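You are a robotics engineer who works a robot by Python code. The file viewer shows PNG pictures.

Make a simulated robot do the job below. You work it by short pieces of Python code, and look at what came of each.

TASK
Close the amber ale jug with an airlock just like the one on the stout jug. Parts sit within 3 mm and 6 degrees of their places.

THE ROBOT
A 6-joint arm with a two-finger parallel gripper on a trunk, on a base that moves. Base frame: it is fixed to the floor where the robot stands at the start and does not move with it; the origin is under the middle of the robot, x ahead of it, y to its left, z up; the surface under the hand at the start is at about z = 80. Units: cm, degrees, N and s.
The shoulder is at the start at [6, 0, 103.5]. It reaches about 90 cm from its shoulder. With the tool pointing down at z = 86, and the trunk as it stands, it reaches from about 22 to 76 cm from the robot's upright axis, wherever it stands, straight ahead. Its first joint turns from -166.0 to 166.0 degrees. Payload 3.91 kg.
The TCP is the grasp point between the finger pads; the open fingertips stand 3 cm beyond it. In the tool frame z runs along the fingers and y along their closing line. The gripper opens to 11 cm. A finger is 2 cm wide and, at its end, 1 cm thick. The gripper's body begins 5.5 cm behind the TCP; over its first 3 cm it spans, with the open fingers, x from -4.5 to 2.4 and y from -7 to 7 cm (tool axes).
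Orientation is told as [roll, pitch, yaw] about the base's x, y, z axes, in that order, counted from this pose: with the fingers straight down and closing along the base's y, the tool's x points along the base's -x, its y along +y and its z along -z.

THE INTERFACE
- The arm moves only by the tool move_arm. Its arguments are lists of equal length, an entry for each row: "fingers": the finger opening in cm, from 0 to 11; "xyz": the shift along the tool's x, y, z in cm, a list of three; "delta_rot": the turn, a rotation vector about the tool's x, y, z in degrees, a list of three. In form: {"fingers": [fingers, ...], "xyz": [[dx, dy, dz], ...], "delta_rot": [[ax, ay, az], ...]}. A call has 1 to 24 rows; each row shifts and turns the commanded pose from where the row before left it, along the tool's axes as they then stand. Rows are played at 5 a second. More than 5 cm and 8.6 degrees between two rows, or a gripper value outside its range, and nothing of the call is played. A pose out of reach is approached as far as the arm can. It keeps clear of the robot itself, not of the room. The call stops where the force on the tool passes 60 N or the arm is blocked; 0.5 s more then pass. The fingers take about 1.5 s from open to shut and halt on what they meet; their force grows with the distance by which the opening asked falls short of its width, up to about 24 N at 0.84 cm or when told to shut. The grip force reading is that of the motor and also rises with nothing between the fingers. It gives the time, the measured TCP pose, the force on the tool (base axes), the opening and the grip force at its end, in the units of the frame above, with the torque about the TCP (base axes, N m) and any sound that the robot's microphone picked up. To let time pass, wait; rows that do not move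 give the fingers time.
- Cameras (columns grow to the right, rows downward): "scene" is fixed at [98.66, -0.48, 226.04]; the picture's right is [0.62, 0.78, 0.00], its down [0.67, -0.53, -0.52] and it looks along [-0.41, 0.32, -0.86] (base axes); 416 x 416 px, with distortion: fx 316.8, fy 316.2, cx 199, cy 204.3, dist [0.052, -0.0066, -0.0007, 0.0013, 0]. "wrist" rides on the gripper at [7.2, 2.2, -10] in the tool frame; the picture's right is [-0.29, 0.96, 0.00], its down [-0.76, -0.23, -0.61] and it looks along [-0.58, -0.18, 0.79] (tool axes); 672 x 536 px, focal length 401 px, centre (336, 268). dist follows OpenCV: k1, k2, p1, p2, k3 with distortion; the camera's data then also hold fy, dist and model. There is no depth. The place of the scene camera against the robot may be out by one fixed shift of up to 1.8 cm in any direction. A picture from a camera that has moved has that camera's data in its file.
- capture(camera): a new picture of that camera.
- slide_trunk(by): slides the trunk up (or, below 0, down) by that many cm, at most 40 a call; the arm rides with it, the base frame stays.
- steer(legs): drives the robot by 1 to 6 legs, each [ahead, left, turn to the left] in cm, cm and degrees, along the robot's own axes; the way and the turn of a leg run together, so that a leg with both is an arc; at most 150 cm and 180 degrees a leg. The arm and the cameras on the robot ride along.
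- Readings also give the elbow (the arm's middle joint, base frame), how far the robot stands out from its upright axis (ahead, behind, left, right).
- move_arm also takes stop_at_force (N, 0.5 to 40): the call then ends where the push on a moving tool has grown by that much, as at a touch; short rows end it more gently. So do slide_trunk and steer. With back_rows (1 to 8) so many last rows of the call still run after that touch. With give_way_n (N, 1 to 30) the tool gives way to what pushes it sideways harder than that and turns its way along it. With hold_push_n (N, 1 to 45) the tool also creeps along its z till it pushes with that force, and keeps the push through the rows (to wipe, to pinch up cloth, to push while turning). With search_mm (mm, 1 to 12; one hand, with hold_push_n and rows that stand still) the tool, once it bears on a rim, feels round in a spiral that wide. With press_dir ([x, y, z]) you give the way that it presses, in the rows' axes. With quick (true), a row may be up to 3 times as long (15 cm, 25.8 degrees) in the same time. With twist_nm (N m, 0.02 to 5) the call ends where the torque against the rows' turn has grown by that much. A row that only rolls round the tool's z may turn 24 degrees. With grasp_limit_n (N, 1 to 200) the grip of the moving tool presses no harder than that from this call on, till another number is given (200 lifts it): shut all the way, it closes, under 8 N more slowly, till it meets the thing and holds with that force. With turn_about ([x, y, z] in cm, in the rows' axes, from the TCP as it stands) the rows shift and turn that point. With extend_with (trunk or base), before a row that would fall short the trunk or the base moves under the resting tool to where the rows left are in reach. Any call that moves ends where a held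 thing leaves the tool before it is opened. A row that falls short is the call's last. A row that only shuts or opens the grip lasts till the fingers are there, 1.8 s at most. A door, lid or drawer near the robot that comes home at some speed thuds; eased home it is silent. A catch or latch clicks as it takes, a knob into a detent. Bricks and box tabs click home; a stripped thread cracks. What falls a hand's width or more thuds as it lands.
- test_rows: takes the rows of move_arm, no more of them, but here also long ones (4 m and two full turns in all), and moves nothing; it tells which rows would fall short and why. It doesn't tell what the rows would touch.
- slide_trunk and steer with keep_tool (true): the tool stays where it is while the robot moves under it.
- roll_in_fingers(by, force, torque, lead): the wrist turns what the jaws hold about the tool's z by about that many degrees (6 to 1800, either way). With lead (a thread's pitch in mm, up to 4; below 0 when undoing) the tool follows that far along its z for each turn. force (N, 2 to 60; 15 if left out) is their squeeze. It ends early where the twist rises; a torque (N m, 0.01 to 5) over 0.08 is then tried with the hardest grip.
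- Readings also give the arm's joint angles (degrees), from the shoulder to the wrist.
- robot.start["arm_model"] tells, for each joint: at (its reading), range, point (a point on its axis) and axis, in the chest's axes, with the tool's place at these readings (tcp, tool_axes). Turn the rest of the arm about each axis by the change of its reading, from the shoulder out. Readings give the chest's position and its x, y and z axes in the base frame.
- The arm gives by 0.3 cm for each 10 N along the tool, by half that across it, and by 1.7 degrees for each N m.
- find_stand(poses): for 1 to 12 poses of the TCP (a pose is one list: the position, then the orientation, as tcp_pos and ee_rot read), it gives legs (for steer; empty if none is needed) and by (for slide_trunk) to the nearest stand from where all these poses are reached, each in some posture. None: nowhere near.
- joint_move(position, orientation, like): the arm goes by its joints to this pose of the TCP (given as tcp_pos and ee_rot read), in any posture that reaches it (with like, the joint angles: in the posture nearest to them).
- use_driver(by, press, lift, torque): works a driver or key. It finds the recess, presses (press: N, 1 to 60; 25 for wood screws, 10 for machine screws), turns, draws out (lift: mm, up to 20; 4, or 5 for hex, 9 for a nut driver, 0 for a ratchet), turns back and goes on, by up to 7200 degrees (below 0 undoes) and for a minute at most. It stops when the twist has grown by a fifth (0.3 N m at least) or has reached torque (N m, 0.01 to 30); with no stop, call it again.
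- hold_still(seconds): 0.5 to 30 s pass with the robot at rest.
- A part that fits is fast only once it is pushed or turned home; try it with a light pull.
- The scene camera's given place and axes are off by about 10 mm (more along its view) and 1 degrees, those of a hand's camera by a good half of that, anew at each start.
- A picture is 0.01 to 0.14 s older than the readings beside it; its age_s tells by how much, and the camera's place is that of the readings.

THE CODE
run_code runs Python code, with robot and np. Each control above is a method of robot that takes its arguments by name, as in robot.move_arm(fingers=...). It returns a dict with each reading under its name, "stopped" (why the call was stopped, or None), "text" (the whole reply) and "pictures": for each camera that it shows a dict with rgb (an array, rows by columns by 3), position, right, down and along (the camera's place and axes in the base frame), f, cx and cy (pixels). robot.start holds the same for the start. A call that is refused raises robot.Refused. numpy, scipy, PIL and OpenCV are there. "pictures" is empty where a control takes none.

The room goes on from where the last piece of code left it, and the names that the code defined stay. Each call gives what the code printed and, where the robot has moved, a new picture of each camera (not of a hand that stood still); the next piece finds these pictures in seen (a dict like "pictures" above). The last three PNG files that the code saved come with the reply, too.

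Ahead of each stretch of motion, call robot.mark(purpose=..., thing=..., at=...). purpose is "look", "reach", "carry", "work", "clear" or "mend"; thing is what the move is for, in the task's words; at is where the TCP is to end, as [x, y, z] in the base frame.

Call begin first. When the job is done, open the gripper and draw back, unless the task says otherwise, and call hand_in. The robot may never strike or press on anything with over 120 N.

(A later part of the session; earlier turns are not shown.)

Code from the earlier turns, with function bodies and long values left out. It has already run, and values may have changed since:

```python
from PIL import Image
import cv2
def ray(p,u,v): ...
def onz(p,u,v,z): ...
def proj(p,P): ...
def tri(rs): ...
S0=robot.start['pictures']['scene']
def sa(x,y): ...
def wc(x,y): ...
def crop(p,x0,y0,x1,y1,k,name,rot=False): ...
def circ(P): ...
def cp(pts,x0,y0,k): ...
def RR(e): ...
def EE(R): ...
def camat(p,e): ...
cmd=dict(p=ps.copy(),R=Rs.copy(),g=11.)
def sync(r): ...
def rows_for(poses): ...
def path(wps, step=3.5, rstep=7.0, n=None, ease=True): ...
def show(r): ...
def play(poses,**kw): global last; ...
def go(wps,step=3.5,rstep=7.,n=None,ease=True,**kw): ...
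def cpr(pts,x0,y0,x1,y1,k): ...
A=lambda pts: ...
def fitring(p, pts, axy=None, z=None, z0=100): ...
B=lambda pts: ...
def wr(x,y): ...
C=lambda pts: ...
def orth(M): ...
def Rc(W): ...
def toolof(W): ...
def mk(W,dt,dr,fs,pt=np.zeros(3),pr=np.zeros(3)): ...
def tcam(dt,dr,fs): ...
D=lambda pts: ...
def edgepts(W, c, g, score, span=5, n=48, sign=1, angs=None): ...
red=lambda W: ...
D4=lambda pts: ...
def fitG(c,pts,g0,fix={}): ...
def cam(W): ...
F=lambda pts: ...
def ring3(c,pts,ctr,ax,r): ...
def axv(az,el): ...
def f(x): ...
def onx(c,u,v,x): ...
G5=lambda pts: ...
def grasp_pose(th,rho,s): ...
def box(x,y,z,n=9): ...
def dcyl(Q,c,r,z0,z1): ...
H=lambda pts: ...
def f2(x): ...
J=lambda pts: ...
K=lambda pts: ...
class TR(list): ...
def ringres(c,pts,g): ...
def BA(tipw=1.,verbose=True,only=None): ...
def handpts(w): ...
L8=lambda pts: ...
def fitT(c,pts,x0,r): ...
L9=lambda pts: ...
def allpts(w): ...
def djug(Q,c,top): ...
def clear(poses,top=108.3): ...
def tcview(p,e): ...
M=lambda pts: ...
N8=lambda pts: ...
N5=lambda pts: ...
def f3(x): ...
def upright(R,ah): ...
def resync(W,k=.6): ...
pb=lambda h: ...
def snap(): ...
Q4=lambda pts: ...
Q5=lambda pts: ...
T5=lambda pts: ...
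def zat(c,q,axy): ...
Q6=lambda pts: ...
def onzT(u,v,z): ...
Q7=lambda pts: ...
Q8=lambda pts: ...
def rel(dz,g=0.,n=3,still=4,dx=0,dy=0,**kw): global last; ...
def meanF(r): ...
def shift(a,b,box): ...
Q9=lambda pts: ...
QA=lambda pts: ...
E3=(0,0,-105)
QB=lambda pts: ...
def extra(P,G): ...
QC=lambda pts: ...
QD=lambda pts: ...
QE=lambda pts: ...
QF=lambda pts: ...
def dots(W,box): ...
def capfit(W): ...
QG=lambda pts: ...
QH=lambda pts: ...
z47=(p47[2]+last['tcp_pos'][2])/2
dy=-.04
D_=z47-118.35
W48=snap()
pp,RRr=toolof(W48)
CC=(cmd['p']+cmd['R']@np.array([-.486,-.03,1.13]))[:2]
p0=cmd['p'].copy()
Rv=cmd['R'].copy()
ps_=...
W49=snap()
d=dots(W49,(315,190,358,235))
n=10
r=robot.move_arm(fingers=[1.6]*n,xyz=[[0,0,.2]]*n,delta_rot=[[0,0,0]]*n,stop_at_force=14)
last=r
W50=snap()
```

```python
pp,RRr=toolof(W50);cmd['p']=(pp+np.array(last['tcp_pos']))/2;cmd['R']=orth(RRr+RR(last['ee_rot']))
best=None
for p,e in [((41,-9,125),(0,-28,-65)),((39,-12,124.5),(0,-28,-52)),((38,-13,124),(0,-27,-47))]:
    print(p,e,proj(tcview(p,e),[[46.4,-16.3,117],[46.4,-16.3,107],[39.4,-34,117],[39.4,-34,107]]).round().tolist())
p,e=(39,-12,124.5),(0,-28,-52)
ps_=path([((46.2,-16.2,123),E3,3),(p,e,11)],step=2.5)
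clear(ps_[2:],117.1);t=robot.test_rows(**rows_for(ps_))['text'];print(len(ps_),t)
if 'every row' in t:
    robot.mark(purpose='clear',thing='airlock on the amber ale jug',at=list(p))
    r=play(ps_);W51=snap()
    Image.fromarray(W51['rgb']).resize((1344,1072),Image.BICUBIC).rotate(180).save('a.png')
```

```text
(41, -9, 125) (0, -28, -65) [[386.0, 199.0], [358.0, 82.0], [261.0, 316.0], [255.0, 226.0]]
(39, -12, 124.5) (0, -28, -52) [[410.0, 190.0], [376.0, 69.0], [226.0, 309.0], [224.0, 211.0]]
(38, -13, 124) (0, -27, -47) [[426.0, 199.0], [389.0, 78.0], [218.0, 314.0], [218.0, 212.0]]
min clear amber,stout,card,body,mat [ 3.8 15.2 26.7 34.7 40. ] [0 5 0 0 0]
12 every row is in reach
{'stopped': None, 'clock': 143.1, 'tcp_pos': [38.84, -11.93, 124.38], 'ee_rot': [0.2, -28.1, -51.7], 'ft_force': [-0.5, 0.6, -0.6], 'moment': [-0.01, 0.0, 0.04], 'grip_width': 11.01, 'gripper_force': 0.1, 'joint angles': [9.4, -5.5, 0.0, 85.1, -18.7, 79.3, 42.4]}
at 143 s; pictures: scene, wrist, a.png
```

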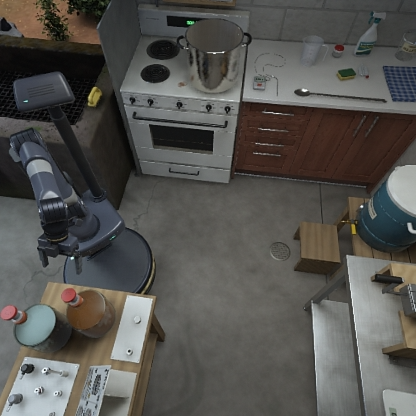

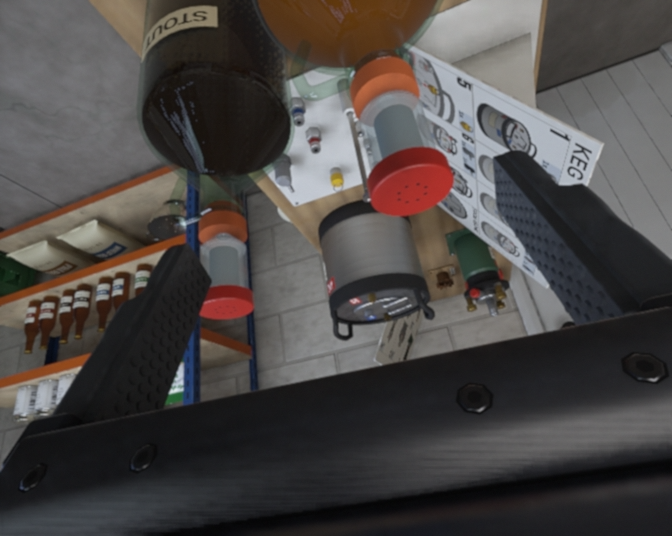

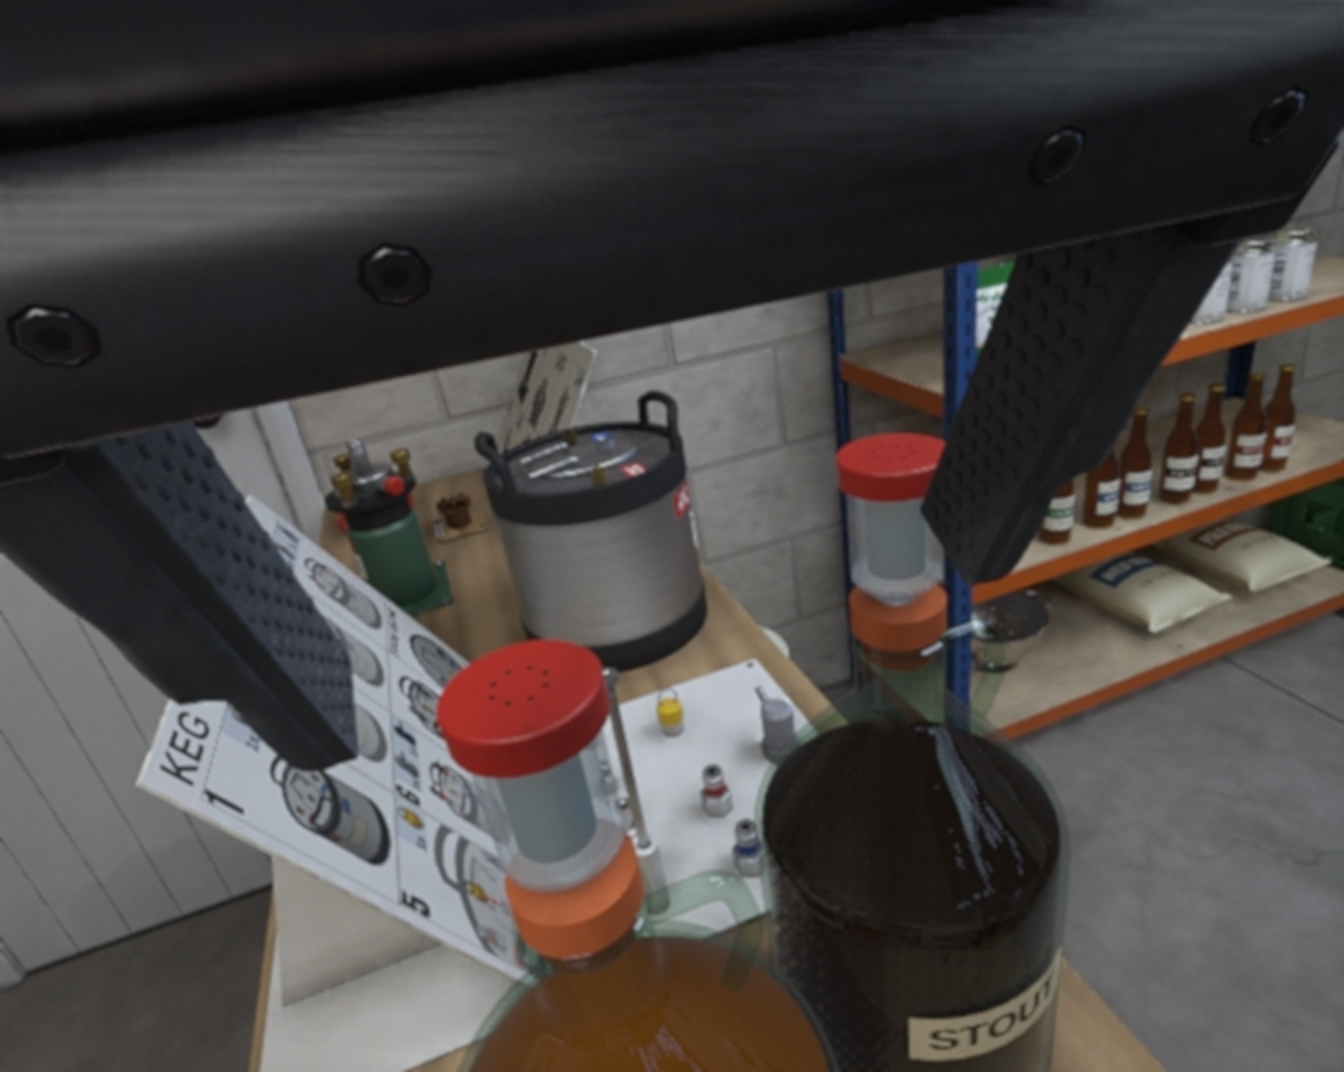

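```python
c51=cam(W51)
d51=dots(W51,(390,178,434,208));print(len(d51));cen=d51.mean(0)
ta=onz(c51,*cen,117.02);print('amber cap centre at model height',ta)
def overlay(c,W,axy,box,k):
    x0,y0,x1,y1=box;im=cv2.resize(W['rgb'][y0:y1,x0:x1],None,fx=k,fy=k,interpolation=cv2.INTER_CUBIC)
    az=np.arctan2(*(c['position'][:2]-axy)[::-1]);th=az+np.radians(np.arange(-80,81,16))
    for z,r_ in((116.95,2.29),(115.82,2.29),(111.5,1.22),(111.15,1.95),(109.93,2.1),(108.52,2.1)):
        for q in proj(c,np.c_[axy[0]+r_*np.cos(th),axy[1]+r_*np.sin(th),np.full(len(th),z)]): cv2.circle(im,(int((q[0]-x0+.5)*k),int((q[1]-y0+.5)*k)),2,(255,255,0),-1)
    return im[::-1,::-1]
ia=overlay(c51,W51,ta[:2],(335,35,465,225),6)
ts=onz(c51,*wr(893,452),117.02);print('stout',ts)
ib=overlay(c51,W51,np.array([39.37,-33.94]),(180,195,270,322),9)[:1140]
Image.fromarray(np.hstack([ia,ib])).save('a.png')
S9=robot.capture(camera='scene')['pictures']['scene']
Image.fromarray(np.hstack([S0['rgb'][270:416,0:170],S9['rgb'][270:416,0:170]])).resize((1360,584),Image.BICUBIC).save('b.png')
```

```text
9
amber cap centre at model height [ 46.648 -16.306 117.02 ]
stout [ 39.227 -33.474 117.02 ]
at 143 s; pictures: a.png, b.png
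```

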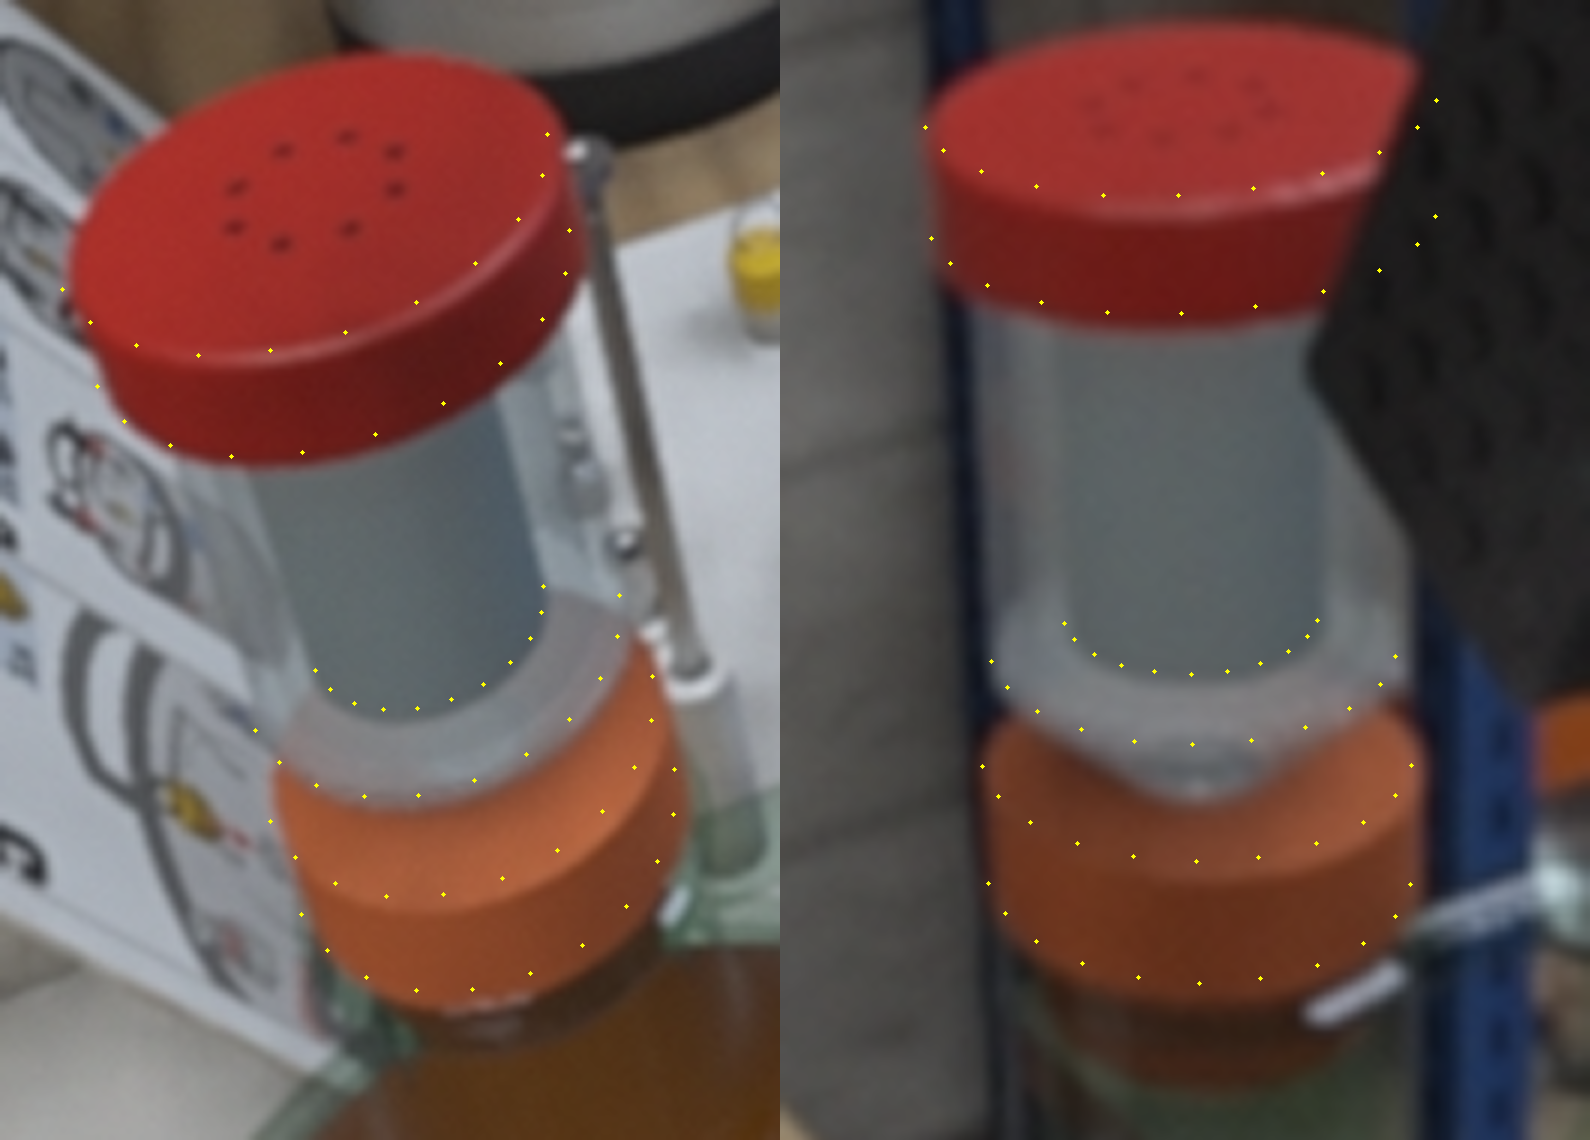

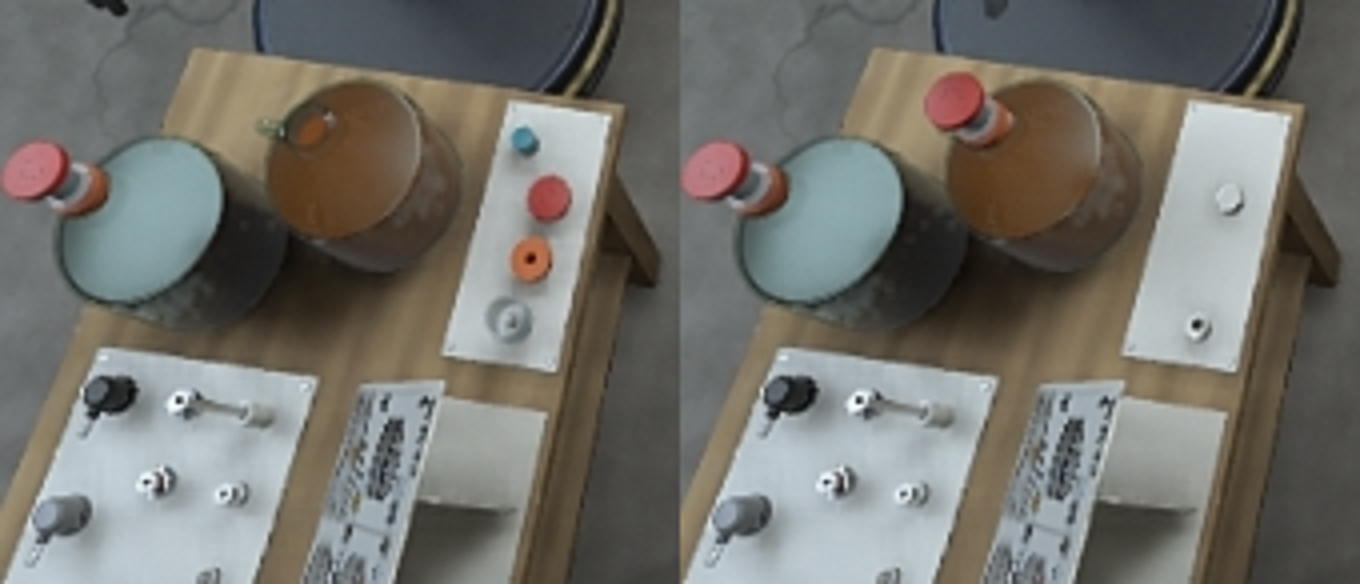

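Request:
hand_in()

```text
Handed in.
```

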